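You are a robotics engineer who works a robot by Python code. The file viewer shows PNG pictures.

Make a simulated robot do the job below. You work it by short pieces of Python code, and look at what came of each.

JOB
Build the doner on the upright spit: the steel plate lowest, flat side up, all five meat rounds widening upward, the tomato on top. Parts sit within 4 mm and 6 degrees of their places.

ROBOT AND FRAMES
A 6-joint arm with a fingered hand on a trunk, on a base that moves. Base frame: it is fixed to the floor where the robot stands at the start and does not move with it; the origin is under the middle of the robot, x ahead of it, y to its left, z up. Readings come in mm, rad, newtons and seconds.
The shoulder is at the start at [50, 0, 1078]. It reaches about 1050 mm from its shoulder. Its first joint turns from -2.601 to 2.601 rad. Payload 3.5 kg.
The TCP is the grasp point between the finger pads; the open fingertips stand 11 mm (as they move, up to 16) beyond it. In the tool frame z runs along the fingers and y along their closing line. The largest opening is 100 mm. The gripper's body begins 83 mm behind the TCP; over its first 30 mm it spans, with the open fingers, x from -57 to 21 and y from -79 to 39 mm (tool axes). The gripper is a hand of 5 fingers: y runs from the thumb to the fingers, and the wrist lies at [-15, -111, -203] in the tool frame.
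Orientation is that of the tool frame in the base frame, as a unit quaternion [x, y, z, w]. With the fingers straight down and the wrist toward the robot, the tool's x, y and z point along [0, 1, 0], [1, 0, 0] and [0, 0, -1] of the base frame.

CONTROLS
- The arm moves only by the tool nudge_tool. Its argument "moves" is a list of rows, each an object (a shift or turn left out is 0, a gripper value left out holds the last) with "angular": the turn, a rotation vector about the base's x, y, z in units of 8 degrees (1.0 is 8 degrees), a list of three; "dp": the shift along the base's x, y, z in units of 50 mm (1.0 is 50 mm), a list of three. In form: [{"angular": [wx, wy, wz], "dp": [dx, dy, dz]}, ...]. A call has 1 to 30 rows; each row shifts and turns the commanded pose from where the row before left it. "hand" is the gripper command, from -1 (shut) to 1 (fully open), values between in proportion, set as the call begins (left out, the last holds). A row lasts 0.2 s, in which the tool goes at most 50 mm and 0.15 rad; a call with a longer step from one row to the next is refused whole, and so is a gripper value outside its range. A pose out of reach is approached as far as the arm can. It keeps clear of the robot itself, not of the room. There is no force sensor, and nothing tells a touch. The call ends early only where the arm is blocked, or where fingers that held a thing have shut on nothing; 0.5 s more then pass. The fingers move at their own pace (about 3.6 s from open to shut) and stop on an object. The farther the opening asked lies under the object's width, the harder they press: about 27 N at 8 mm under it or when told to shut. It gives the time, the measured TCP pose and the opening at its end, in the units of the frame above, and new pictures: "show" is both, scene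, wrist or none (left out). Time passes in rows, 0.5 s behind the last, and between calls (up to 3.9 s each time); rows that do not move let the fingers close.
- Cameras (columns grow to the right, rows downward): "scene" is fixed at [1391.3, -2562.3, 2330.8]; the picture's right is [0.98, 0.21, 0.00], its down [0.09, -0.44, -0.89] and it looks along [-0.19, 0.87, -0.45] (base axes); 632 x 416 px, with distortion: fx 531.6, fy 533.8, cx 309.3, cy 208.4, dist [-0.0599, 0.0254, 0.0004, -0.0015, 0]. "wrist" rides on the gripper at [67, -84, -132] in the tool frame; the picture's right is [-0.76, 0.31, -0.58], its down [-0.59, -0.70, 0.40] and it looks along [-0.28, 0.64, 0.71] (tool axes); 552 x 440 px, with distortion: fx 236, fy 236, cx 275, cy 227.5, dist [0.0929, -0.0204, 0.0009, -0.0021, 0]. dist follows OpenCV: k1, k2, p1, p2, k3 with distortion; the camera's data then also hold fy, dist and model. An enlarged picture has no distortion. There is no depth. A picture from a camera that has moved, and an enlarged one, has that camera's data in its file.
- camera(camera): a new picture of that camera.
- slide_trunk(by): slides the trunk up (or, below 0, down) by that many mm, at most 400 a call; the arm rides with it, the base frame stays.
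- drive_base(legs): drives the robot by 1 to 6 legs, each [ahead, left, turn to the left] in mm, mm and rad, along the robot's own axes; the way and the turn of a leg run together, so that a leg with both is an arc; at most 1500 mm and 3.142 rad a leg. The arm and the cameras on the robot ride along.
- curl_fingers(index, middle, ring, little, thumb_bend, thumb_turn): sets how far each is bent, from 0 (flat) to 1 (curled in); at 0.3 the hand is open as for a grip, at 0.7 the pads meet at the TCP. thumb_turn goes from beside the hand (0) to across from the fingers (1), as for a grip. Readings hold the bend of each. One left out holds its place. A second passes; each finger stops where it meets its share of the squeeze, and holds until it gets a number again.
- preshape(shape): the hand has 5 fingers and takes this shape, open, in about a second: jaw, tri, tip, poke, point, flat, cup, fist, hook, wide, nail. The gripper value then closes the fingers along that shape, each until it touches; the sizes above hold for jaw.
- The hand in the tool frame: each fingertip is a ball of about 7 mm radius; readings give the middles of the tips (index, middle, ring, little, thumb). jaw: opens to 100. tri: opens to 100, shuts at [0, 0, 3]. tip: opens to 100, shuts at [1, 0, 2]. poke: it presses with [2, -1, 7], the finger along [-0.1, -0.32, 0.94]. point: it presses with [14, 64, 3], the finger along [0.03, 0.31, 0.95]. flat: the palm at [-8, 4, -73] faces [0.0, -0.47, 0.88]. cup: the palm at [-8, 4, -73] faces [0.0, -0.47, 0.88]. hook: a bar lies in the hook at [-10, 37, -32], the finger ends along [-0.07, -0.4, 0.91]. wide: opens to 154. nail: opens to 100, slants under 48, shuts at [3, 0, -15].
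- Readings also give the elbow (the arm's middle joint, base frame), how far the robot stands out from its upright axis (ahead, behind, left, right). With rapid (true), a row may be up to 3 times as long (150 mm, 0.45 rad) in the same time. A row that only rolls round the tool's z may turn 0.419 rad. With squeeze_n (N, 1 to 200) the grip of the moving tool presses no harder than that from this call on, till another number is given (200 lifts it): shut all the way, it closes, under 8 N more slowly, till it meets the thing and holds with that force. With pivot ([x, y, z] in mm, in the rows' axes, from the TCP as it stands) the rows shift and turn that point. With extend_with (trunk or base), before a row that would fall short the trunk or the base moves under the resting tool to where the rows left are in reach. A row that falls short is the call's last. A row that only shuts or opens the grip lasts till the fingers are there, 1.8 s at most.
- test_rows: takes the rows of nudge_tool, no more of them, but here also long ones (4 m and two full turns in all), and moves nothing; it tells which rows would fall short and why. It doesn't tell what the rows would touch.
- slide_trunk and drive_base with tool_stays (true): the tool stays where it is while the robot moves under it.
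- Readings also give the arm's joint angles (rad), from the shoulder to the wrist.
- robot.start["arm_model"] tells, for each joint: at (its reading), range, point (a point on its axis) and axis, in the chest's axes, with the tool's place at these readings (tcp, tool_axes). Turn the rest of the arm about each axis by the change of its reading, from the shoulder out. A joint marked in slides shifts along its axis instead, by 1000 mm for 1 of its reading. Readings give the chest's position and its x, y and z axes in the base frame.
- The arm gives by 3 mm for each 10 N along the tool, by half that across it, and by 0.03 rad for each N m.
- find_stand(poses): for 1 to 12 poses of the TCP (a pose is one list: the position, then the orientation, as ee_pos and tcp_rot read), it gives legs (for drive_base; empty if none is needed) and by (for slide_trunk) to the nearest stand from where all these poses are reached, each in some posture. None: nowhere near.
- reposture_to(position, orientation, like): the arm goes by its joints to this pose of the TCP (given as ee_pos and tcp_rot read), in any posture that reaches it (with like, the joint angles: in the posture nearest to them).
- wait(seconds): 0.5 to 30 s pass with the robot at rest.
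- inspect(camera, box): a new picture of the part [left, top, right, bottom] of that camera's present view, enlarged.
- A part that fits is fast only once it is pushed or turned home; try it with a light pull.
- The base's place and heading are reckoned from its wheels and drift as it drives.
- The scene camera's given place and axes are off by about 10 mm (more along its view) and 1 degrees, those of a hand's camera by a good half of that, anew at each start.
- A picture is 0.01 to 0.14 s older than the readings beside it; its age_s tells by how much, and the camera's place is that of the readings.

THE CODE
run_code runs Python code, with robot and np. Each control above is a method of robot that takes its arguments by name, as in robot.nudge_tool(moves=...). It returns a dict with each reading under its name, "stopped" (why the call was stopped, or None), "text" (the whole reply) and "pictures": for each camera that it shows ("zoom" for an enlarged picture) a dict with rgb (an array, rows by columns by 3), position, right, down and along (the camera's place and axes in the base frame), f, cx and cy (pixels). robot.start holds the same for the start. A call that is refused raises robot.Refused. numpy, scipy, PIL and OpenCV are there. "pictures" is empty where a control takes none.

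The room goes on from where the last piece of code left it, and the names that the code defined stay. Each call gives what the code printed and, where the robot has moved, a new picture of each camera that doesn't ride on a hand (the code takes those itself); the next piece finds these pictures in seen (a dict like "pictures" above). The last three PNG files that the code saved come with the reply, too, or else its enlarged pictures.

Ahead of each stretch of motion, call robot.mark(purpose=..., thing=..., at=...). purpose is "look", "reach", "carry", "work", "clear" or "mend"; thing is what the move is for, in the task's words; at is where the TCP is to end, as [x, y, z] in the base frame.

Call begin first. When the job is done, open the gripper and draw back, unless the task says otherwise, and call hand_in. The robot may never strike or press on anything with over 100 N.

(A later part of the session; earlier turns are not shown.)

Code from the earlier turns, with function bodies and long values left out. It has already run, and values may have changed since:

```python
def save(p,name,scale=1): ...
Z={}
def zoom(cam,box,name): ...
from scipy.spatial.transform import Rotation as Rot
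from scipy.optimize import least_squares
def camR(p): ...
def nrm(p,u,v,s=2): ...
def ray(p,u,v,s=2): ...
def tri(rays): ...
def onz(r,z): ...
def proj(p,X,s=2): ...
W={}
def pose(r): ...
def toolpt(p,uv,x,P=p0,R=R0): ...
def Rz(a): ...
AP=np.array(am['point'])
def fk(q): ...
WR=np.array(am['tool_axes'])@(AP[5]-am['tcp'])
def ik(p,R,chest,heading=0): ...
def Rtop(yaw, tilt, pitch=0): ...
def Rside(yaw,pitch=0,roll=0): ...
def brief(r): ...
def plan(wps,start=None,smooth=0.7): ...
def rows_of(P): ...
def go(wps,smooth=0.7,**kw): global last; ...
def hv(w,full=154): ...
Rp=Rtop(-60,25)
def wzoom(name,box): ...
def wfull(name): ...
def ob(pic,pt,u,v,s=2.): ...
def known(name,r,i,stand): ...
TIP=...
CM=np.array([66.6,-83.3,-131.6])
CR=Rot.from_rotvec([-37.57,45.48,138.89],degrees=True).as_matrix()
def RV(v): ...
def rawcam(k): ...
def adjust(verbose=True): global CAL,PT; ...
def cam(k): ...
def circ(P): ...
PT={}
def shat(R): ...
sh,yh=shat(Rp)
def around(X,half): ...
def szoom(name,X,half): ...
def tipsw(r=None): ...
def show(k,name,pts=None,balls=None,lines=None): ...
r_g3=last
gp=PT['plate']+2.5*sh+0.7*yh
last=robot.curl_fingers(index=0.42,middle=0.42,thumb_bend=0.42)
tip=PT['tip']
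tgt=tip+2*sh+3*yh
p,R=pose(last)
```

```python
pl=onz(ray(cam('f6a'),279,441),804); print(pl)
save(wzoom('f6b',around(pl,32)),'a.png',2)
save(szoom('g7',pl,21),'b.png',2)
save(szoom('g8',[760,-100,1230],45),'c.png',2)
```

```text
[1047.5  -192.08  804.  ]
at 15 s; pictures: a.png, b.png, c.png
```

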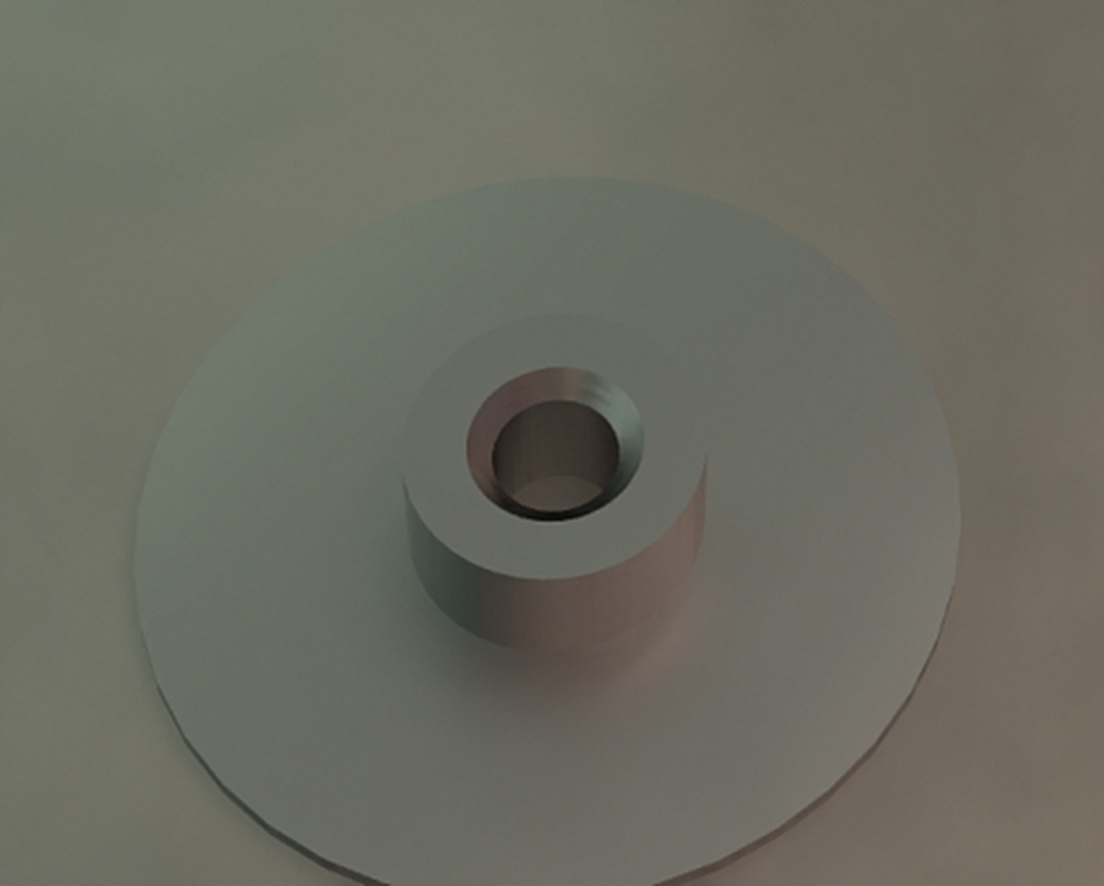

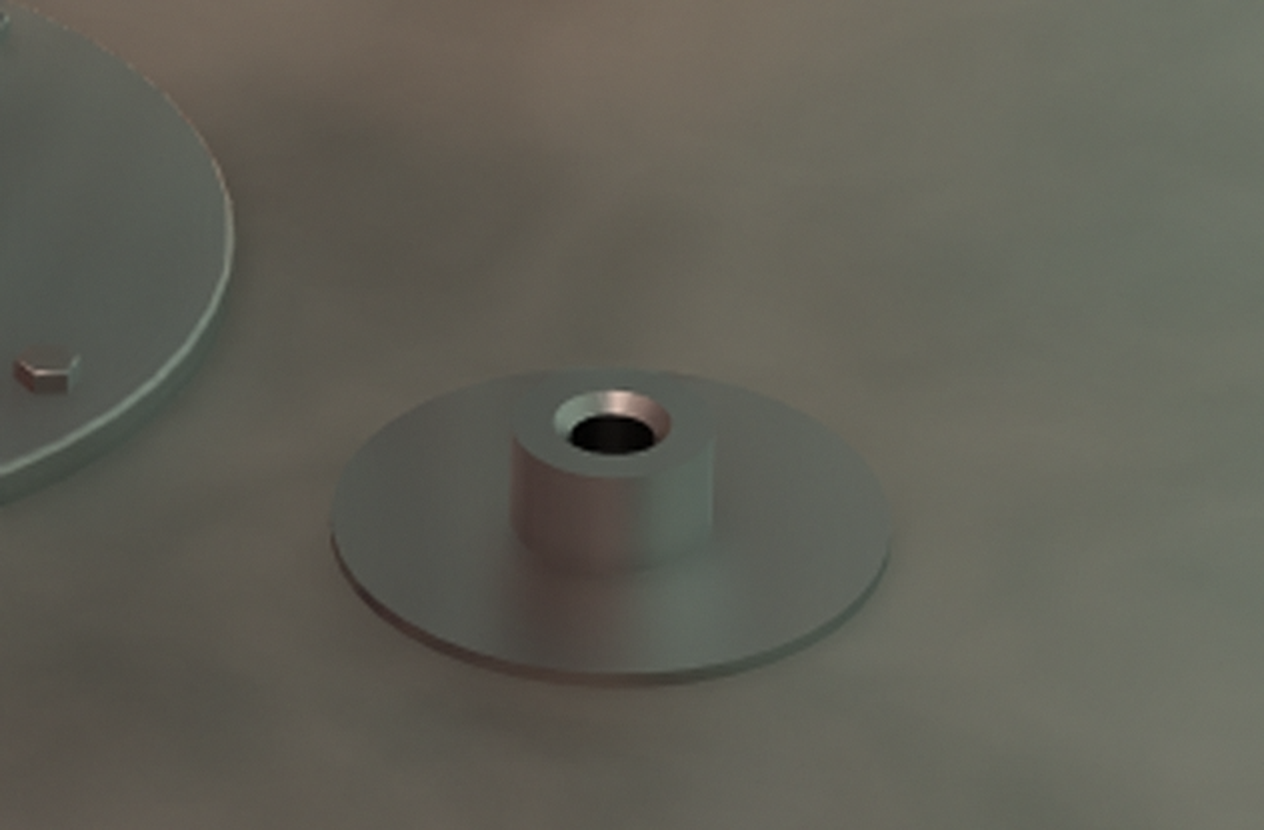

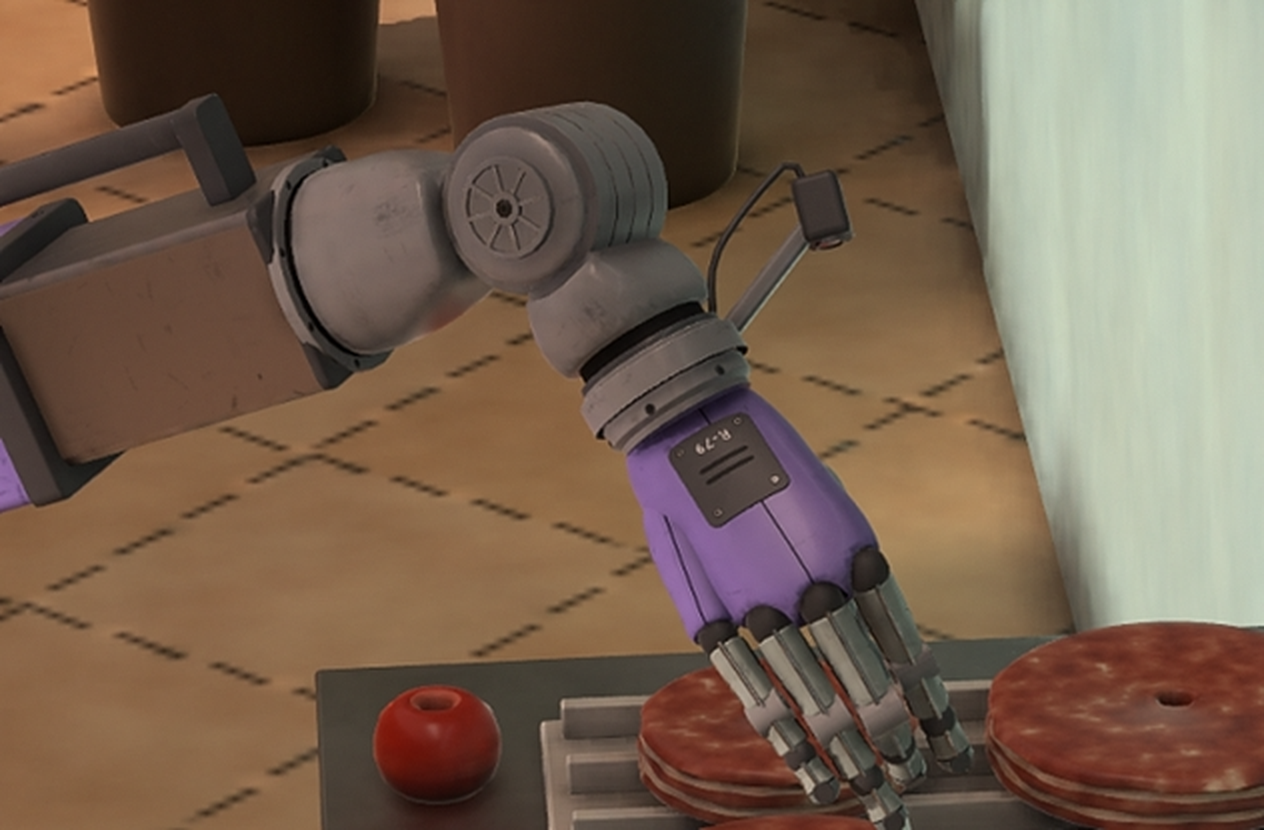

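```python
ob('f6a','tip',516,562,2); ob('f6a','b_near_right',369,629,1.5); ob('f6a','b_far_right',187,872,2); ob('f6b','hub',555.5,443,2); ob('g7','hub',612,422,2)
r_6=last
for i,uv in enumerate([(569,294),(628,370)]): TIP.append(('f6a',r_6['fingertips'][i],*uv,3))
adjust()
print(circ([onz(ray(cam('f6b'),*uv),PT['hub'][2]) for uv in [(403,470),(707,452),(548,578),(450,545),(660,535)]]))
Rh=Rtop(-106,28,-4); print('up in tool',Rh.T@[0,0,1])
ch=np.array(last['chest position']); hub=PT['hub']; tip=PT['tip']
ax=np.array([np.cos(np.radians(-12)),np.sin(np.radians(-12)),0])
Rf=RV(ax*np.pi)@Rh
def chk(wps,start=None,br=0):
    P=plan(wps,start)
    for p,R in P:
        w=p+R@WR; S=ch+AP[1]; d=(w-S)[:2]/np.linalg.norm((w-S)[:2]); e=(tip-S)[:2]
        print(p.round(),w.round(),ik(p,R,ch)[br],'side',round(d[0]*e[1]-d[1]*e[0]),'cam',(p+R@CM).round())
    return P
P=chk([([1035,-185,1140],Rh,45),([hub[0],hub[1],800],Rh,45),([1035,-185,1170],Rh,45),([900,-150,1230],RV(ax*np.pi/2)@Rh,45),([tip[0],tip[1],1160],Rf,45),([tip[0],tip[1],1030],Rf,45)])
```

```text
wrist [ 1.21  0.77  7.05  5.89 -3.82  4.04] scene [  1.69  -1.29 -12.46  -3.72   1.29   8.97] stands [-2.32 -0.28  0.29 -0.    0.   -0.  ] cost 25.432235205840296 89
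E [986.96 159.57 838.93] [1.09 1.55 1.56]
b_far_left [792.21 -96.2  793.23] [0.73 0.92 0.67]
b_far_right [906.06 -61.67 793.23] [0.61 0.8  0.66]
b_near_left [ 827.06 -210.25  793.24] [0.62 0.74 0.66]
b_near_right [ 940.72 -175.39  793.24] [0.53 0.62 0.66]
board [1096.55   78.29  789.97] [1.11 1.42 1.64]
collar [ 866.5  -135.8   830.06] [0.53 0.68 0.82]
hub [1046.28 -192.75  803.62] [0.51 0.68 0.69]
plate [1110.04  -62.73  804.22] [0.42 0.56 0.71]
rib [1082.12   89.3   809.49] [1.1  1.35 1.56]
tip [ 866.48 -135.81 1095.47] [0.54 0.66 0.59]
(array([1046.4 , -192.95,   18.  ]), np.float64(0.12371412457781261))
up in tool [ 0.47  0.06 -0.88]
[ 869. -136. 1133.] [ 728.  -89. 1311.] [ 0.16  1.98  0.    0.11 -0.27 -1.27  1.02] side -24 cam [ 832.  -61. 1281.]
[ 872. -137. 1133.] [ 731.  -88. 1311.] [ 0.16  1.98  0.    0.11 -0.28 -1.27  1.03] side -26 cam [ 835.  -61. 1281.]
[ 885. -140. 1134.] [ 747.  -81. 1311.] [ 0.15  1.97  0.    0.12 -0.34 -1.27  1.11] side -36 cam [ 853.  -62. 1281.]
[ 909. -148. 1135.] [ 777.  -71. 1310.] [ 0.12  1.95  0.    0.15 -0.44 -1.3   1.25] side -54 cam [ 885.  -65. 1281.]
[ 935. -155. 1136.] [ 813.  -61. 1309.] [ 0.1   1.93  0.    0.18 -0.54 -1.34  1.39] side -70 cam [ 921.  -69. 1281.]
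[ 959. -162. 1137.] [ 848.  -52. 1308.] [ 0.08  1.91  0.    0.21 -0.62 -1.38  1.52] side -82 cam [ 954.  -74. 1281.]
[ 985. -170. 1138.] [ 887.  -45. 1307.] [ 0.06  1.89  0.    0.25 -0.69 -1.44  1.65] side -92 cam [ 990.  -80. 1281.]
[1010. -178. 1138.] [ 928.  -39. 1305.] [ 0.05  1.87  0.    0.29 -0.75 -1.5   1.76] side -100 cam [1026.  -88. 1281.]
[1029. -184. 1127.] [ 959.  -37. 1293.] [ 0.05  1.84  0.    0.31 -0.79 -1.55  1.85] side -103 cam [1053.  -94. 1269.]
[1036. -186. 1095.] [ 970.  -37. 1260.] [ 0.05  1.8   0.    0.32 -0.8  -1.53  1.91] side -104 cam [1061.  -97. 1237.]
[1038. -187. 1051.] [ 972.  -38. 1215.] [ 0.05  1.75  0.    0.31 -0.81 -1.49  1.95] side -103 cam [1063.  -98. 1193.]
[1039. -188. 1006.] [ 973.  -39. 1171.] [ 0.05  1.69  0.    0.3  -0.81 -1.45  1.99] side -102 cam [1065.  -99. 1148.]
[1041. -189.  963.] [ 975.  -40. 1128.] [ 0.05  1.63  0.    0.3  -0.81 -1.42  2.02] side -101 cam [1066. -100. 1105.]
[1042. -190.  919.] [ 976.  -41. 1083.] [ 0.05  1.58  0.    0.3  -0.82 -1.38  2.07] side -100 cam [1068. -101. 1061.]
[1044. -191.  874.] [ 978.  -42. 1039.] [ 0.05  1.52  0.    0.3  -0.83 -1.34  2.11] side -100 cam [1069. -102. 1016.]
[1045. -192.  835.] [ 979.  -43. 1000.] [ 0.05  1.47  0.    0.31 -0.84 -1.3   2.15] side -99 cam [1070. -103.  977.]
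[1046. -192.  825.] [979. -43. 990.] [ 0.05  1.46  0.    0.31 -0.84 -1.29  2.15] side -99 cam [1071. -103.  967.]
[1045. -192.  858.] [ 978.  -42. 1023.] [ 0.05  1.5   0.    0.3  -0.83 -1.32  2.12] side -99 cam [1070. -103. 1000.]
[1043. -191.  903.] [ 977.  -42. 1068.] [ 0.05  1.56  0.    0.3  -0.82 -1.36  2.08] side -100 cam [1068. -102. 1045.]
[1042. -190.  946.] [ 976.  -41. 1111.] [ 0.05  1.61  0.    0.3  -0.82 -1.4   2.04] side -101 cam [1067. -101. 1088.]
[1040. -189.  991.] [ 974.  -40. 1155.] [ 0.05  1.67  0.    0.3  -0.81 -1.44  2.  ] side -101 cam [1066. -100. 1133.]
[1039. -188. 1035.] [ 973.  -39. 1200.] [ 0.05  1.73  0.    0.31 -0.81 -1.48  1.96] side -102 cam [1064.  -99. 1178.]
[1038. -187. 1078.] [ 972.  -38. 1243.] [ 0.05  1.78  0.    0.31 -0.8  -1.52  1.92] side -103 cam [1063.  -98. 1220.]
[1036. -186. 1123.] [ 970.  -37. 1288.] [ 0.05  1.83  0.    0.32 -0.8  -1.56  1.88] side -104 cam [1062.  -97. 1265.]
[1033. -185. 1159.] [ 966.  -40. 1327.] [ 0.05  1.88  0.    0.33 -0.77 -1.59  1.85] side -100 cam [1057. -100. 1303.]
[1025. -182. 1174.] [ 954.  -53. 1353.] [ 0.07  1.92  0.    0.33 -0.68 -1.61  1.85] side -88 cam [1046. -111. 1326.]
[1014. -180. 1179.] [ 938.  -74. 1372.] [ 0.1   1.95  0.    0.32 -0.56 -1.63  1.86] side -69 cam [1031. -127. 1340.]
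[1003. -177. 1184.] [ 922.  -96. 1386.] [ 0.13  1.97  0.    0.31 -0.42 -1.65  1.87] side -47 cam [1016. -145. 1350.]
[ 991. -174. 1189.] [ 905. -119. 1398.] [ 0.17  1.99  0.    0.31 -0.29 -1.67  1.88] side -23 cam [1000. -164. 1358.]
[ 981. -171. 1194.] [ 889. -142. 1405.] [ 0.2   2.    0.    0.3  -0.16 -1.69  1.9 ] side 1 cam [ 985. -181. 1363.]
[ 970. -168. 1199.] [ 872. -166. 1409.] [ 0.24  2.01  0.    0.29 -0.02 -1.7   1.92] side 27 cam [ 969. -200. 1365.]
[ 959. -165. 1204.] [ 856. -189. 1410.] [ 0.28  2.02  0.    0.28  0.11 -1.71  1.94] side 54 cam [ 954. -218. 1365.]
[ 948. -162. 1209.] [ 840. -211. 1408.] [ 0.32  2.02  0.    0.27  0.24 -1.72  1.96] side 80 cam [ 939. -234. 1362.]
[ 937. -160. 1214.] [ 823. -233. 1402.] [ 0.35  2.02  0.    0.26  0.38 -1.73  1.99] side 106 cam [ 924. -250. 1356.]
[ 926. -157. 1219.] [ 807. -253. 1393.] [ 0.39  2.02  0.    0.25  0.52 -1.73  2.01] side 131 cam [ 909. -264. 1348.]
[ 915. -154. 1223.] [ 792. -270. 1382.] [ 0.42  2.01  0.    0.24  0.64 -1.73  2.04] side 153 cam [ 896. -276. 1339.]
[ 905. -151. 1227.] [ 778. -287. 1366.] [ 0.46  1.99  0.    0.23  0.78 -1.73  2.06] side 174 cam [ 882. -287. 1325.]
[ 899. -149. 1226.] [ 768. -301. 1343.] [ 0.48  1.96  0.    0.22  0.9  -1.71  2.08] side 192 cam [ 874. -297. 1305.]
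[ 895. -148. 1220.] [ 762. -313. 1314.] [ 0.5   1.92  0.    0.21  1.03 -1.69  2.1 ] side 206 cam [ 869. -304. 1280.]
[ 893. -147. 1215.] [ 758. -322. 1285.] [ 0.52  1.88  0.    0.2   1.15 -1.67  2.1 ] side 216 cam [ 865. -309. 1255.]
[ 890. -146. 1209.] [ 753. -328. 1253.] [ 0.53  1.83  0.    0.19  1.27 -1.64  2.11] side 223 cam [ 861. -312. 1227.]
[ 887. -145. 1203.] [ 750. -331. 1220.] [ 0.54  1.79  0.    0.18  1.39 -1.62  2.11] side 227 cam [ 858. -311. 1200.]
[ 885. -143. 1198.] [ 747. -330. 1188.] [ 0.54  1.74  0.    0.17  1.5  -1.6   2.1 ] side 228 cam [ 856. -309. 1173.]
[ 882. -142. 1192.] [ 745. -326. 1155.] [ 0.54  1.69  0.    0.16  1.63 -1.58  2.1 ] side 225 cam [ 854. -303. 1146.]
[ 879. -141. 1186.] [ 744. -318. 1123.] [ 0.53  1.64  0.    0.15  1.75 -1.56  2.09] side 220 cam [ 853. -295. 1120.]
[ 876. -140. 1181.] [ 743. -308. 1093.] [ 0.51  1.59  0.    0.15  1.86 -1.54  2.07] side 211 cam [ 852. -284. 1095.]
[ 874. -139. 1175.] [ 743. -294. 1063.] [ 0.49  1.55  0.    0.14  1.99 -1.53  2.06] side 198 cam [ 852. -271. 1071.]
[ 871. -138. 1169.] [ 743. -277. 1035.] [ 0.47  1.5   0.    0.13  2.12 -1.51  2.04] side 182 cam [ 852. -256. 1049.]
[ 868. -137. 1161.] [ 744. -259. 1008.] [ 0.44  1.46  0.    0.13  2.24 -1.51  2.02] side 164 cam [ 853. -239. 1028.]
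[ 867. -136. 1140.] [ 745. -248.  977.] [ 0.42  1.4   0.    0.13  2.31 -1.53  1.98] side 152 cam [ 853. -229.  999.]
[ 866. -136. 1099.] [ 745. -245.  935.] [ 0.42  1.34  0.    0.14  2.33 -1.57  1.93] side 149 cam [ 854. -227.  957.]
[ 866. -136. 1058.] [ 745. -245.  893.] [ 0.42  1.27  0.    0.15  2.33 -1.61  1.89] side 149 cam [ 854. -227.  916.]
[ 866. -136. 1035.] [ 745. -245.  870.] [ 0.42  1.24  0.    0.16  2.32 -1.64  1.86] side 149 cam [ 854. -227.  892.]
[ 866. -136. 1030.] [ 745. -245.  865.] [ 0.42  1.23  0.    0.16  2.32 -1.64  1.86] side 149 cam [ 854. -227.  888.]
at 15 s; pictures: none, as the robot has not moved
```

```python
robot.mark(purpose='mend',thing='steel plate',at=[hub[0],hub[1],801])
last=robot.preshape(shape='tri'); brief(last)
r=go([([1035,-185,1140],Rh,45),([hub[0],hub[1],830],Rh,45)],hand=hv(50,100))
wzoom('f7a',around(hub,130)); show('f7a','a.png',[hub],tipsw()); print(proj(cam('f7a'),hub)); print(tipsw())
szoom('g9',hub+[0,0,20],21); show('g9','b.png',[hub],tipsw())
```

```text
t 15.9 stopped None pos [869.1, -135.7, 1133.3] rot [0.944, 0.251, 0.208, -0.056] w 98.9 
 bend [0.3, 0.3, 0.91, 0.91, 0.29, 0.98] tips [[9.1, 55.2, -0.6], [-8.5, 56.6, 4.3], [-24.5, -14.3, -35.8], [-34.8, -13.5, -41.0], [0.2, -58.6, 3.3]] 
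 q [0.168, 1.981, 0.0, 0.106, -0.269, -1.269, 1.018] chest [146.9, -0.8, 1078.0]
17 rows
t 19.9 stopped None pos [1048.5, -195.5, 829.6] rot [0.96, -0.142, 0.233, 0.068] w 51.1 
 bend [0.5, 0.5, 0.93, 0.96, 0.5, 1.0] tips [[8.9, 31.2, 3.7], [-8.3, 31.9, 4.5], [-22.9, -16.2, -41.3], [-33.2, -15.5, -49.2], [-0.4, -33.0, 2.8]] 
 q [0.059, 1.466, 0.0, 0.311, -0.841, -1.295, 2.145] chest [148.0, 0.4, 1078.8]
[[550.35 456.52]]
[[1048.17 -228.02  832.49]
 [1033.66 -224.71  823.81]
 [1016.27 -166.47  854.32]
 [1003.91 -163.1   856.53]
 [1059.39 -164.59  824.82]]
at 20 s; pictures: scene, a.png, b.png
```

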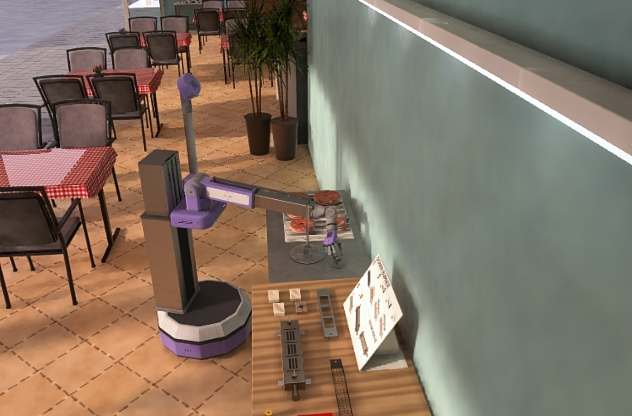

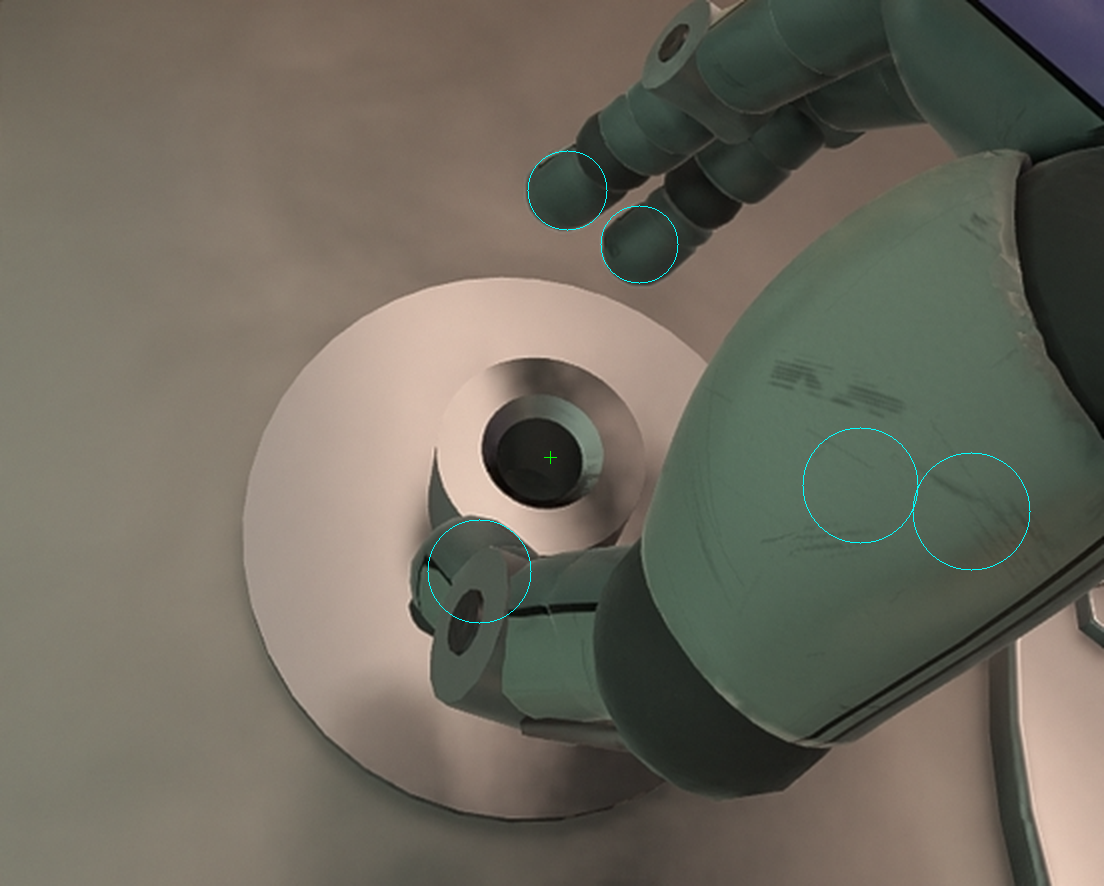

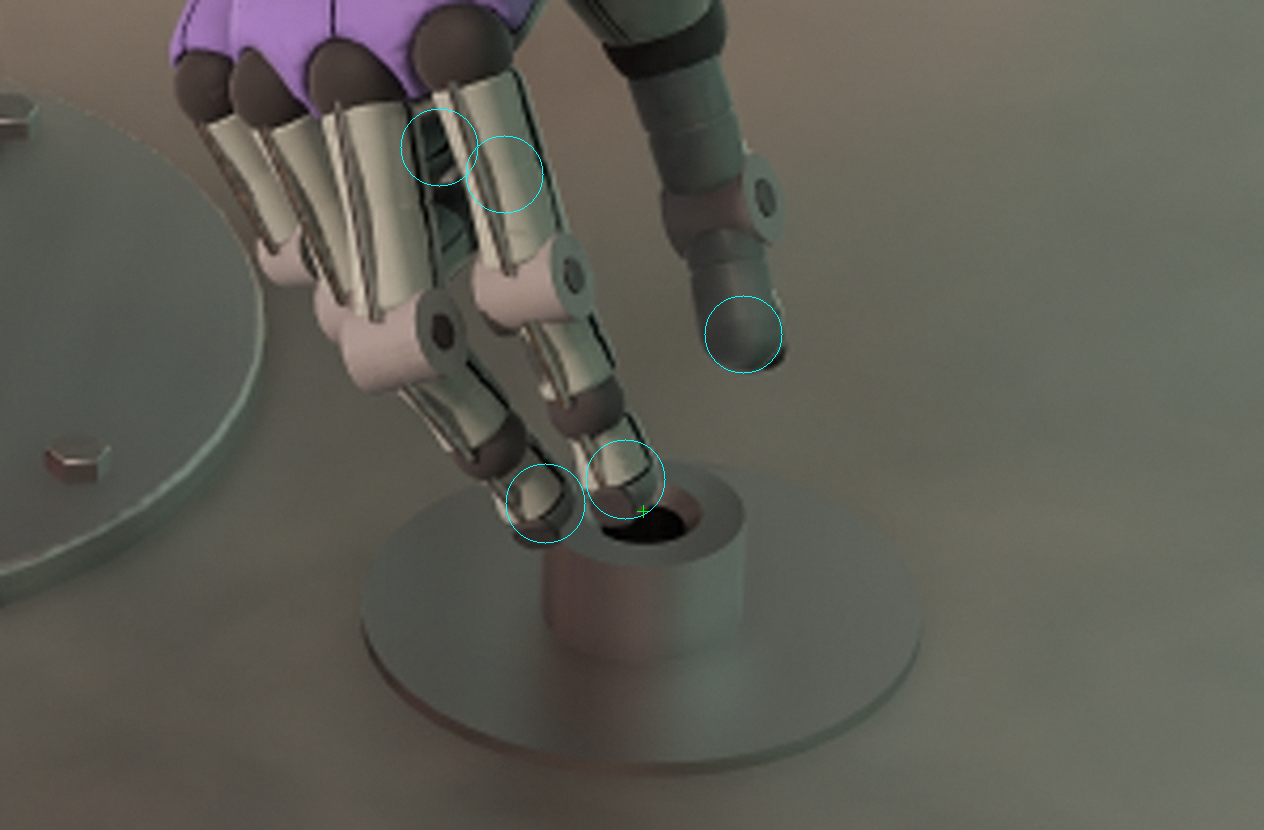

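```python
ob('f7a','hub',542,451.5,1.5); r_7=last
for i,uv in enumerate([(567,190),(639,245)]): TIP.append(('f7a',r_7['fingertips'][i],*uv,3))
adjust(False); hub=PT['hub']
def tcam(k):
    z=dict(Z[k]); x=CAL['x']; R=CR@RV(x[3:6]/1000); z.update(position=CM+CR@x[:3],right=R[:,0],down=R[:,1],along=R[:,2]); return z
def rcam(k):
    z=tcam(k); p,R=W[k]; z.update(position=p+R@z['position'],right=R@z['right'],down=R@z['down'],along=R@z['along']); return z
h_rel=onz(ray(rcam('f7a'),542,451.5),hub[2]); print(hub,h_rel,CAL['V'][tuple(W['f7a'][0])])
sh,yh=shat(Rh)
g=h_rel-1.6*sh; g[2]=hub[2]-4.9
r=go([(g,Rh,18)],hand=hv(44,100)); print(tipsw())
last=robot.nudge_tool(moves=[{}]*3,hand=hv(24,100),squeeze_n=18); brief(last); print(tipsw())
wzoom('f8a',around(hub,140)); show('f8a','a.png',[hub],tipsw())
r=go([(g+[0,0,15],Rh,10)])
wzoom('f9a',around(hub+[0,0,15],140)); show('f9a','b.png',[hub+[0,0,15]],tipsw())
szoom('g10',hub+[0,0,20],21); show('g10','c.png',[hub+[0,0,15]],tipsw())
```

```text
[1046.85 -193.27  803.6 ] [1047.38 -193.88  803.6 ] [-0.56  0.25 -0.04  0.25  0.52 -0.3 ]
5 rows
t 21.2 stopped None pos [1043.9, -192.1, 798.9] rot [0.959, -0.142, 0.238, 0.065] w 44.2 
 bend [0.52, 0.52, 0.94, 0.95, 0.51, 1.0] tips [[9.2, 28.5, 3.5], [-9.5, 28.7, 3.7], [-22.7, -17.9, -40.3], [-32.3, -16.2, -47.3], [0.1, -29.8, 2.3]] 
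 q [0.058, 1.426, 0.0, 0.309, -0.85, -1.265, 2.182] chest [148.0, 0.4, 1078.8]
[[1044.58 -222.1   801.82]
 [1028.78 -217.82  792.78]
 [1012.47 -161.85  822.5 ]
 [1000.76 -159.81  824.19]
 [1054.02 -164.22  795.23]]
t 23.0 stopped None pos [1043.9, -192.1, 798.7] rot [0.959, -0.143, 0.238, 0.066] w 28.1 
 bend [0.59, 0.59, 1.0, 1.0, 0.58, 1.0] tips [[7.8, 20.9, 3.9], [-9.4, 20.7, 2.3], [-22.3, -20.0, -51.4], [-30.8, -18.6, -61.1], [-0.7, -23.7, 3.2]] 
 q [0.058, 1.426, 0.0, 0.309, -0.85, -1.265, 2.182] chest [148.1, 0.4, 1078.8]
[[1045.82 -214.61  800.2 ]
 [1030.63 -209.94  793.43]
 [1008.67 -157.69  832.08]
 [ 996.82 -155.07  836.64]
 [1051.94 -170.03  794.17]]
5 rows
t 24.5 stopped None pos [1047.1, -193.8, 813.3] rot [0.96, -0.141, 0.233, 0.067] w 29.0 
 bend [0.6, 0.59, 1.0, 1.0, 0.57, 1.0] tips [[9.1, 19.5, 3.4], [-9.4, 20.7, 2.3], [-22.8, -19.5, -55.6], [-31.9, -16.7, -62.3], [-0.7, -23.7, 3.2]] 
 q [0.059, 1.447, 0.0, 0.311, -0.845, -1.285, 2.157] chest [148.3, 0.4, 1078.8]
at 25 s; pictures: scene, a.png, b.png, c.png
```

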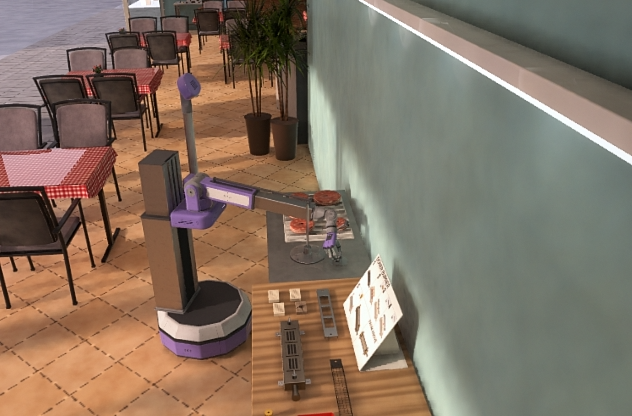

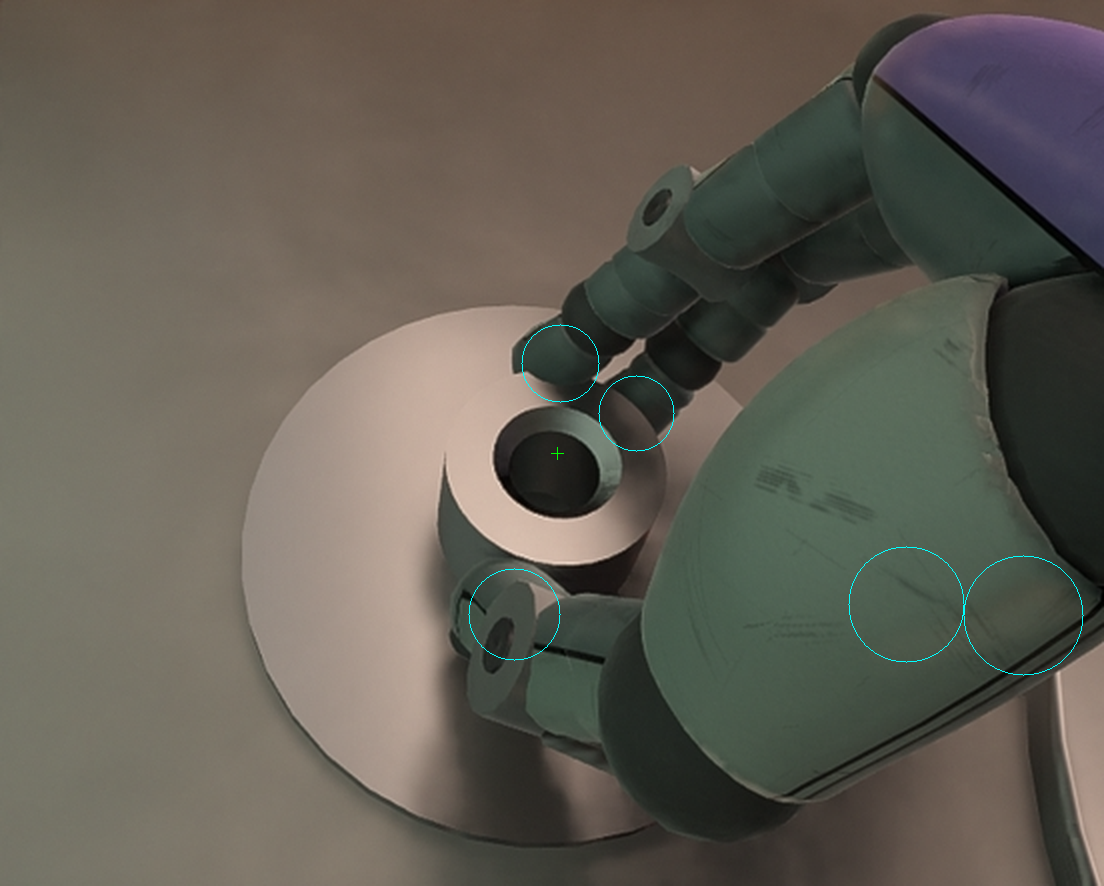

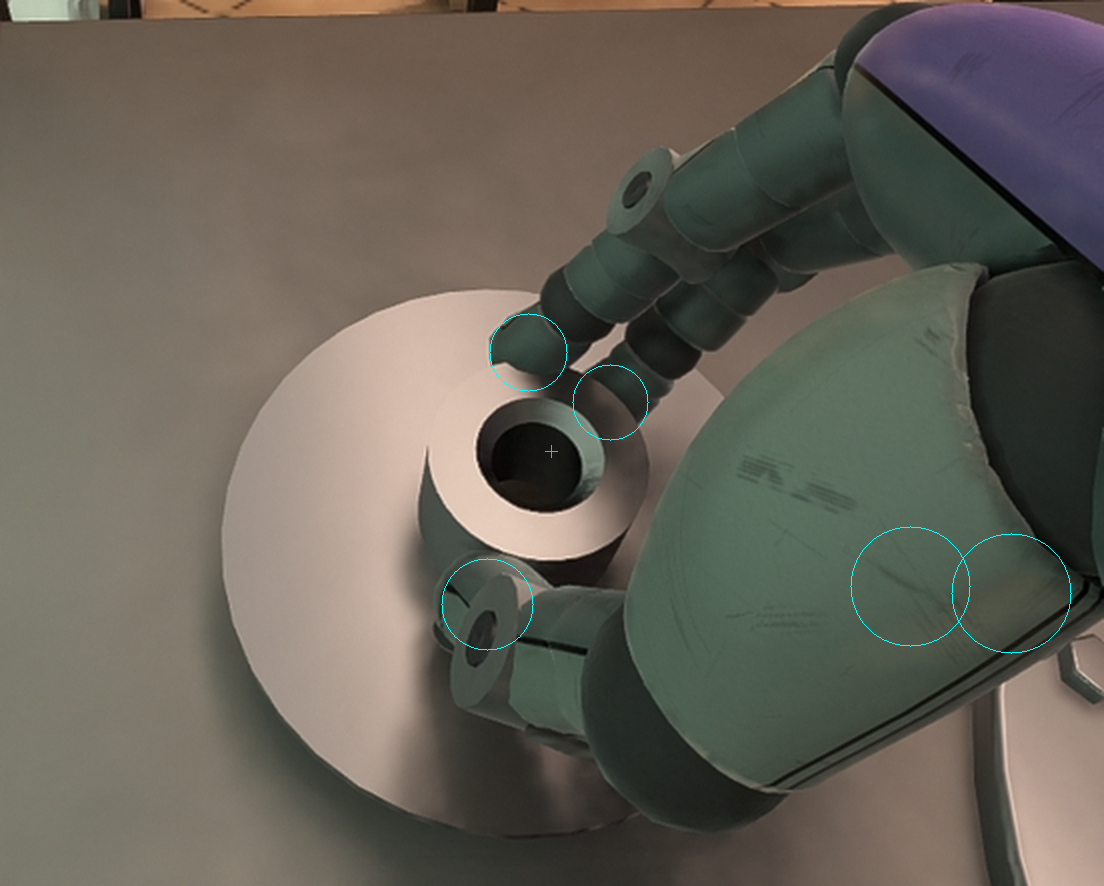

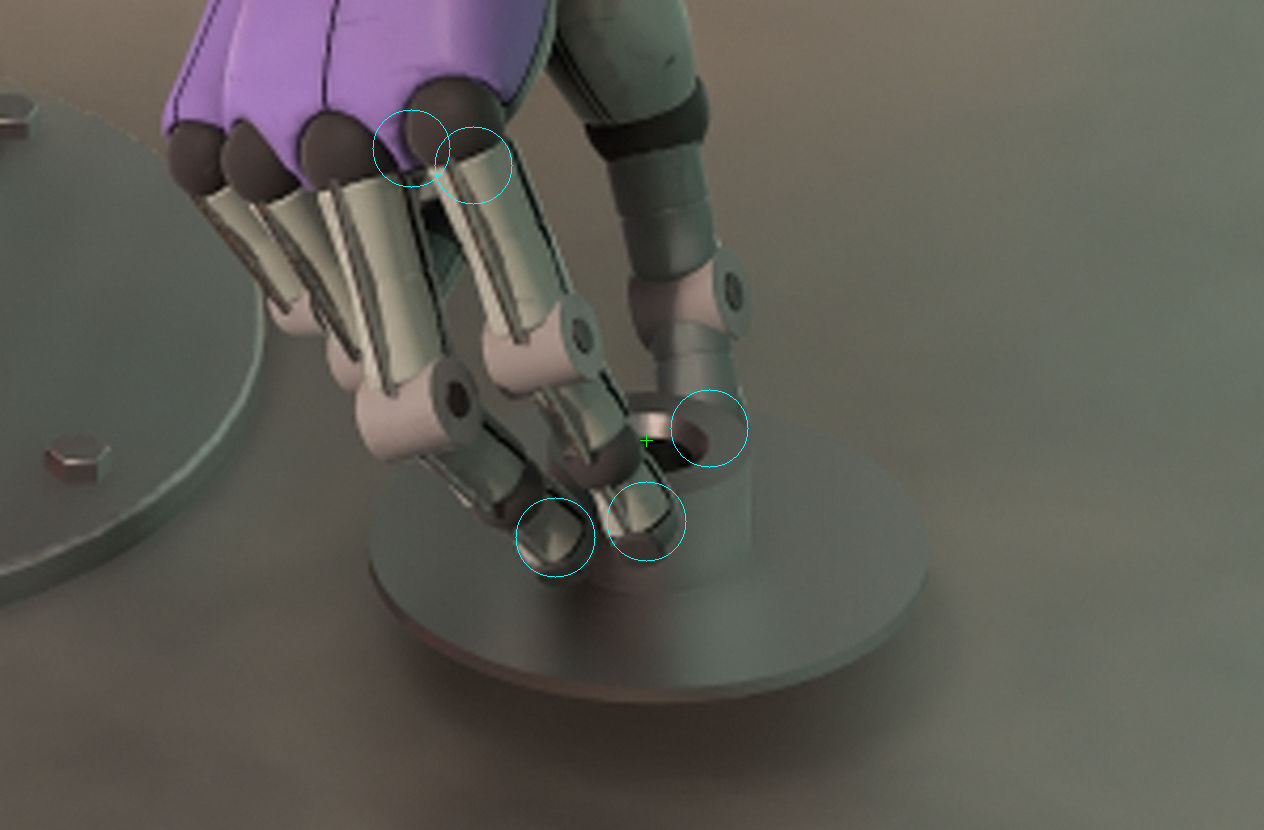

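```python
from scipy.ndimage import map_coordinates,gaussian_filter
def frame(n):
    n=np.array(n,float)/np.linalg.norm(n); a=np.cross([0.3,0.9,0.1],n); a/=np.linalg.norm(a); return a,np.cross(n,a),n
def cpts(c,n,Rr,h,t=np.linspace(0,2*np.pi,121)):
    a,b,n=frame(n); return c+h*n+Rr*(np.outer(np.cos(t),a)+np.outer(np.sin(t),b))
def fitdisc(views,c,n,ws=(10,6,4,3),thr=2.0,fixn=False):
    """views: list of (camera dict,[(R,h),...])"""
    c=np.array(c,float); n=np.array(n,float)/np.linalg.norm(n); t=np.linspace(0,2*np.pi,120,endpoint=False)
    ims=[gaussian_filter(v[0]['rgb'].astype(float),(0.8,0.8,0)) for v in views]
    for w in ws:
        E=[]
        for (cm,cs),im in zip(views,ims):
            for Rr,h in cs:
                uv=proj(cm,cpts(c,n,Rr,h,t),1); tg=np.roll(uv,-1,0)-np.roll(uv,1,0); nn=np.c_[tg[:,1],-tg[:,0]]; nn/=np.linalg.norm(nn,axis=1)[:,None]
                s=np.arange(-w,w+.01,.25); q=uv[:,None]+nn[:,None]*s[None,:,None]
                pr=np.stack([map_coordinates(im[...,k],[q[...,1],q[...,0]],order=3,mode='nearest') for k in range(3)],-1)
                g=np.linalg.norm(np.gradient(pr,.25,axis=1),axis=2); j=g.argmax(1); e=q[np.arange(len(t)),j]
                ok=(g.max(1)>thr)&(j>0)&(j<len(s)-1)&(e[:,0]>2)&(e[:,1]>2)&(e[:,0]<im.shape[1]-3)&(e[:,1]<im.shape[0]-3)
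                E.append((cm,Rr,h,t[ok],e[ok],nn[ok]))
        a,b,_=frame(n)
        def f(x):
            m=n+(x[3]*a+x[4]*b)/50
            return np.concatenate([((proj(cm,cpts(c+x[:3],m,Rr,h,tt),1)-e)*nn).sum(1) for cm,Rr,h,tt,e,nn in E if len(tt)])
        if fixn: s=least_squares(lambda x:f(np.r_[x,0,0]),np.zeros(3),loss='cauchy',f_scale=w/8); x=np.r_[s.x,0,0]
        else: s=least_squares(f,np.zeros(5),loss='cauchy',f_scale=w/8); x=s.x
        c=c+x[:3]; n=n+(x[3]*a+x[4]*b)/50; n/=np.linalg.norm(n)
    return c,n,int((np.abs(s.fun)<0.6).sum()),len(s.fun)
PC=[(50,-18),(18,0),(10.5,0)]
np.set_printoptions(precision=3)
p,R=W['f8a']; c0=(hub-p)@R; n0=R[2]
for k in ['f8a','f9a']: print(k,fitdisc([(tcam(k),PC)],c0,n0),n0)
```

```text
f8a (array([ 4.232, -0.565, -4.154]), array([ 0.493,  0.074, -0.867]), 251, 305) [ 0.475  0.058 -0.878]
f9a (array([ 3.699, -1.136, -4.251]), array([ 0.468,  0.05 , -0.882]), 254, 305) [ 0.475  0.058 -0.878]
at 25 s; pictures: none, as the robot has not moved
```

```python
np.set_printoptions(precision=2)
CMD=(pose(last)[0]-[0.5,-0.15,0.35],Rot.from_matrix([pose(last)[1],Rh]).mean().as_matrix())
def go(wps,smooth=0.7,gain=0.2,**kw):
    global last,CMD
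    P=plan(wps,CMD,smooth=smooth); rows=rows_of(P)
    for i in range(0,len(rows),30):
        last=robot.nudge_tool(moves=rows[i:i+30],**kw)
        if last['stopped']: break
    p,R=pose(last); e=p-P[-1][0]; er=Rot.from_matrix(R@P[-1][1].T).as_rotvec()
    CMD=(p,R) if last['stopped'] else (P[-1][0]+gain*e,RV(gain*er)@P[-1][1])
    print(len(rows),'rows; off',e,np.degrees(er)); brief(last); return last
robot.mark(purpose='mend',thing='steel plate',at=[tip[0],tip[1],1125])
r=go([(g+[0,0,50],Rh,25),([1025,-183,1150],Rh,45)])
wzoom('f10a',around(pose(last)[0],140)); c1,n1,ni,nt=fitdisc([(tcam('f10a'),PC)],c0,n0); print(c1,n1,ni,nt)
if ni>180 and n1@n0>np.cos(np.radians(3)):
    r=go([([900,-150,1200],RV(ax*np.pi/2)@Rh,45,0.14),([tip[0],tip[1],1135],Rf,45,0.14)])
    wzoom('f11a',around(pose(last)[0],140)); c1,n1,ni,nt=fitdisc([(tcam('f11a'),PC)],c1,n1); print(c1,n1,ni,nt)
    p,R=pose(last); print('hub end',p+R@c1,'axis',R@n1*57.3,'tip',tip)
    L=[cpts(p+R@c1,R@n1,*a) for a in PC]
    show('f11a','a.png',[tip],None,L); szoom('g11',tip+[0,0,20],21); show('g11','b.png',[tip],None,L)
else: show('f10a','a.png')
```

```text
11 rows; off [-0.8 -0.9  1.2] [-0.01  0.23  0.26]
t 27.3 stopped None pos [1024.2, -183.9, 1151.2] rot [0.96, -0.141, 0.233, 0.067] w 25.4 
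 bend [0.58, 0.59, 1.0, 1.0, 0.58, 1.0] tips [[9.1, 19.5, 3.4], [-8.7, 21.3, 3.9], [-22.8, -19.5, -55.6], [-31.9, -16.7, -62.3], [-0.7, -23.7, 3.2]] 
 q [0.047, 1.876, 0.0, 0.316, -0.803, -1.588, 1.848] chest [148.2, 0.4, 1078.8]
[ 3.6  -1.13 -3.69] [ 0.47  0.07 -0.88] 247 293
26 rows; off [-0.08 -0.69 -0.1 ] [0.18 0.3  0.21]
t 33.0 stopped None pos [866.4, -136.5, 1134.9] rot [-0.016, 0.246, -0.057, 0.967] w 28.1 
 bend [0.59, 0.59, 1.0, 1.0, 0.57, 1.0] tips [[9.1, 19.5, 3.4], [-8.7, 21.3, 3.9], [-22.8, -19.5, -55.6], [-31.9, -16.7, -62.3], [-0.7, -23.7, 3.2]] 
 q [0.422, 1.395, 0.0, 0.129, 2.325, -1.532, 1.983] chest [147.7, -0.0, 1078.8]
[ 3.6  -0.98 -4.68] [ 0.44  0.06 -0.9 ] 249 301
hub end [ 867.21 -137.91 1129.14] axis [ -2.42   0.39 -57.25] tip [ 866.48 -135.81 1095.47]
at 33 s; pictures: scene, a.png, b.png
```

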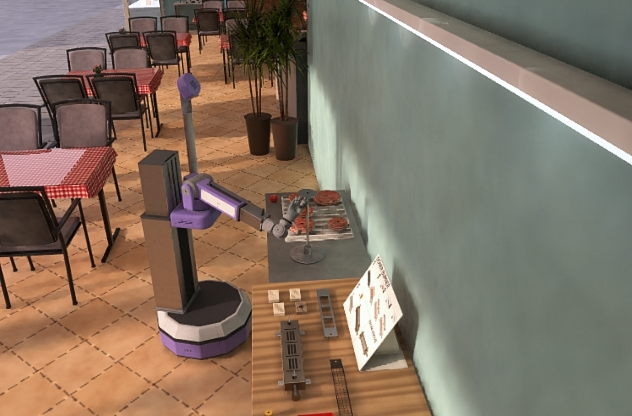

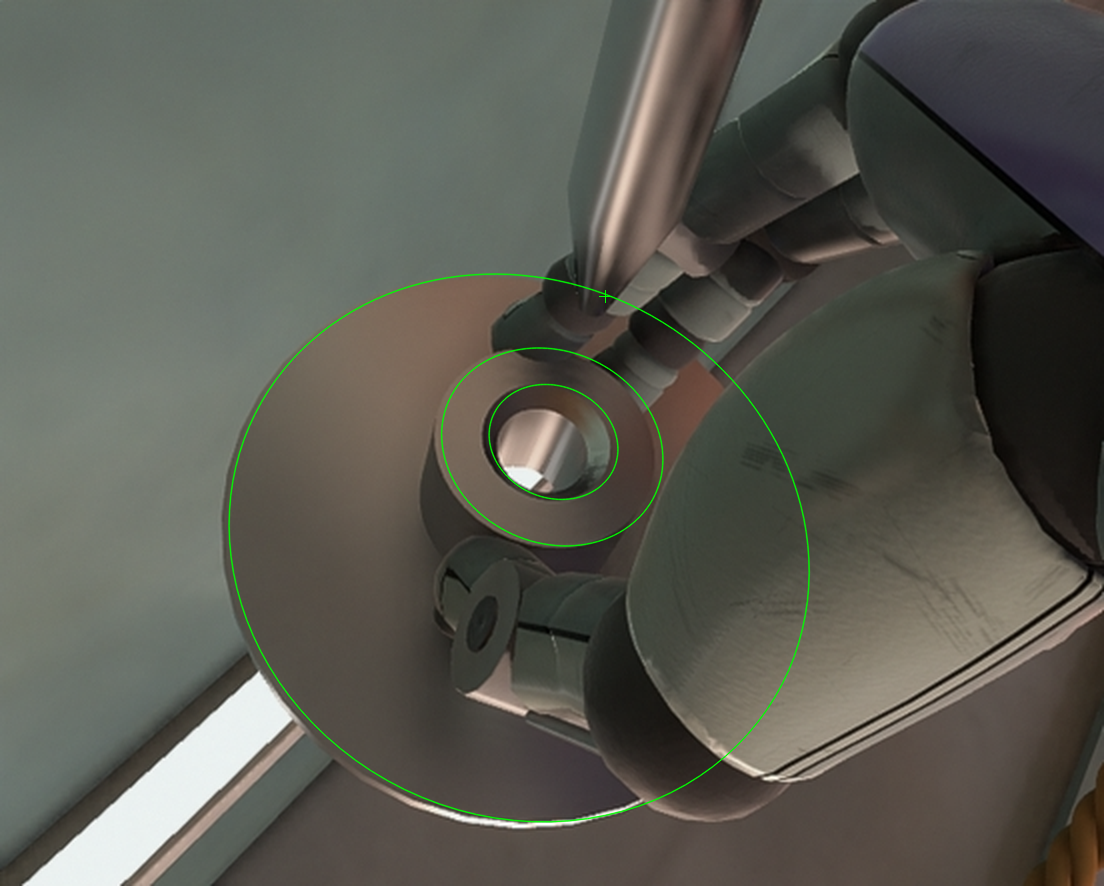

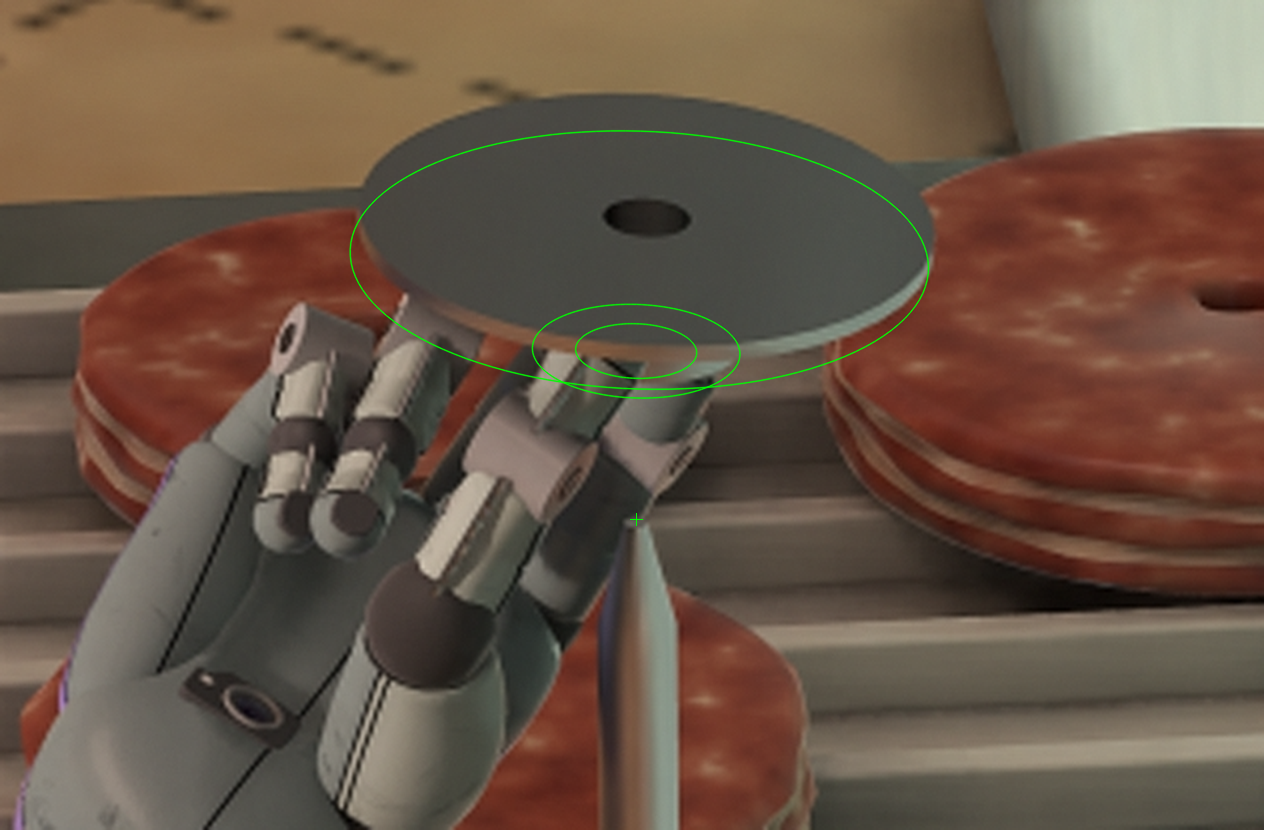

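```python
def edges_along(im,uv,nn,w):
    s=np.arange(-w,w+.01,.1); q=uv[:,None]+nn[:,None]*s[None,:,None]
    pr=np.stack([map_coordinates(im[...,k],[q[...,1],q[...,0]],order=3,mode='nearest') for k in range(3)],-1)
    g=np.linalg.norm(np.gradient(pr,.1,axis=1),axis=2); j=g.argmax(1); return q[np.arange(len(uv)),j],g.max(1)
def spit_from_edges(cm,left,right,r=None):
    def f(x):
        rr=x[2] if r is None else r; out=[]
        for sg,L in ((1,left),(-1,right)):
            for uv in L:
                o,d=ray(cm,*uv); d=d[:2]/np.linalg.norm(d[:2]); e=x[:2]-o[:2]; out.append(abs(d[0]*e[1]-d[1]*e[0])-rr)
        if r is None: out+=list(x[:2]-tip[:2])
        return out
    s=least_squares(f,[*tip[:2],7] if r is None else tip[:2]); return s.x,s.fun
print(spit_from_edges(cam('g11'),[(598,640),(600,820)],[(678,640),(680,820)]))
print(spit_from_edges(cam('w2'),[(207,245),(135,880)],[(354,290),(259,880)]))
print(spit_from_edges(rcam('f11a'),[(612,0),(569,185)],[(761,0),(683,220)],7))
p,R=pose(last); top=p+R@(c1-21*n1)
def f(d):
    return np.r_[(proj(cam('g11'),top+d)[0]-[647,217.5])/5.8,(proj(rcam('f11a'),tip-d)[0]-[594,312])/6.5]
s=least_squares(f,np.zeros(3)); print('true-reading',s.x,s.fun)
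print(fitdisc([(cam('g11'),[(50,0),(7.5,0)])],top+s.x,-R@n1))
save(wzoom('f11b',around(tip+[0,0,-15],60)),'a.png',2)
```

```text
(array([ 866.62, -135.77,    7.03]), array([-0.04, -0.03, -0.  ,  0.08,  0.14,  0.03]))
(array([ 866.75, -136.23,    7.  ]), array([ 0.01, -0.26,  0.05,  0.2 ,  0.27, -0.42]))
(array([ 866.02, -138.36]), array([ 0.05, -0.06, -0.14,  0.14]))
true-reading [0.78 4.62 2.48] [ 0.39  0.09 -0.27 -0.2 ]
(array([ 866.79, -126.11, 1149.11]), array([0.06, 0.01, 1.  ]), 227, 234)
at 33 s; pictures: a.png
```

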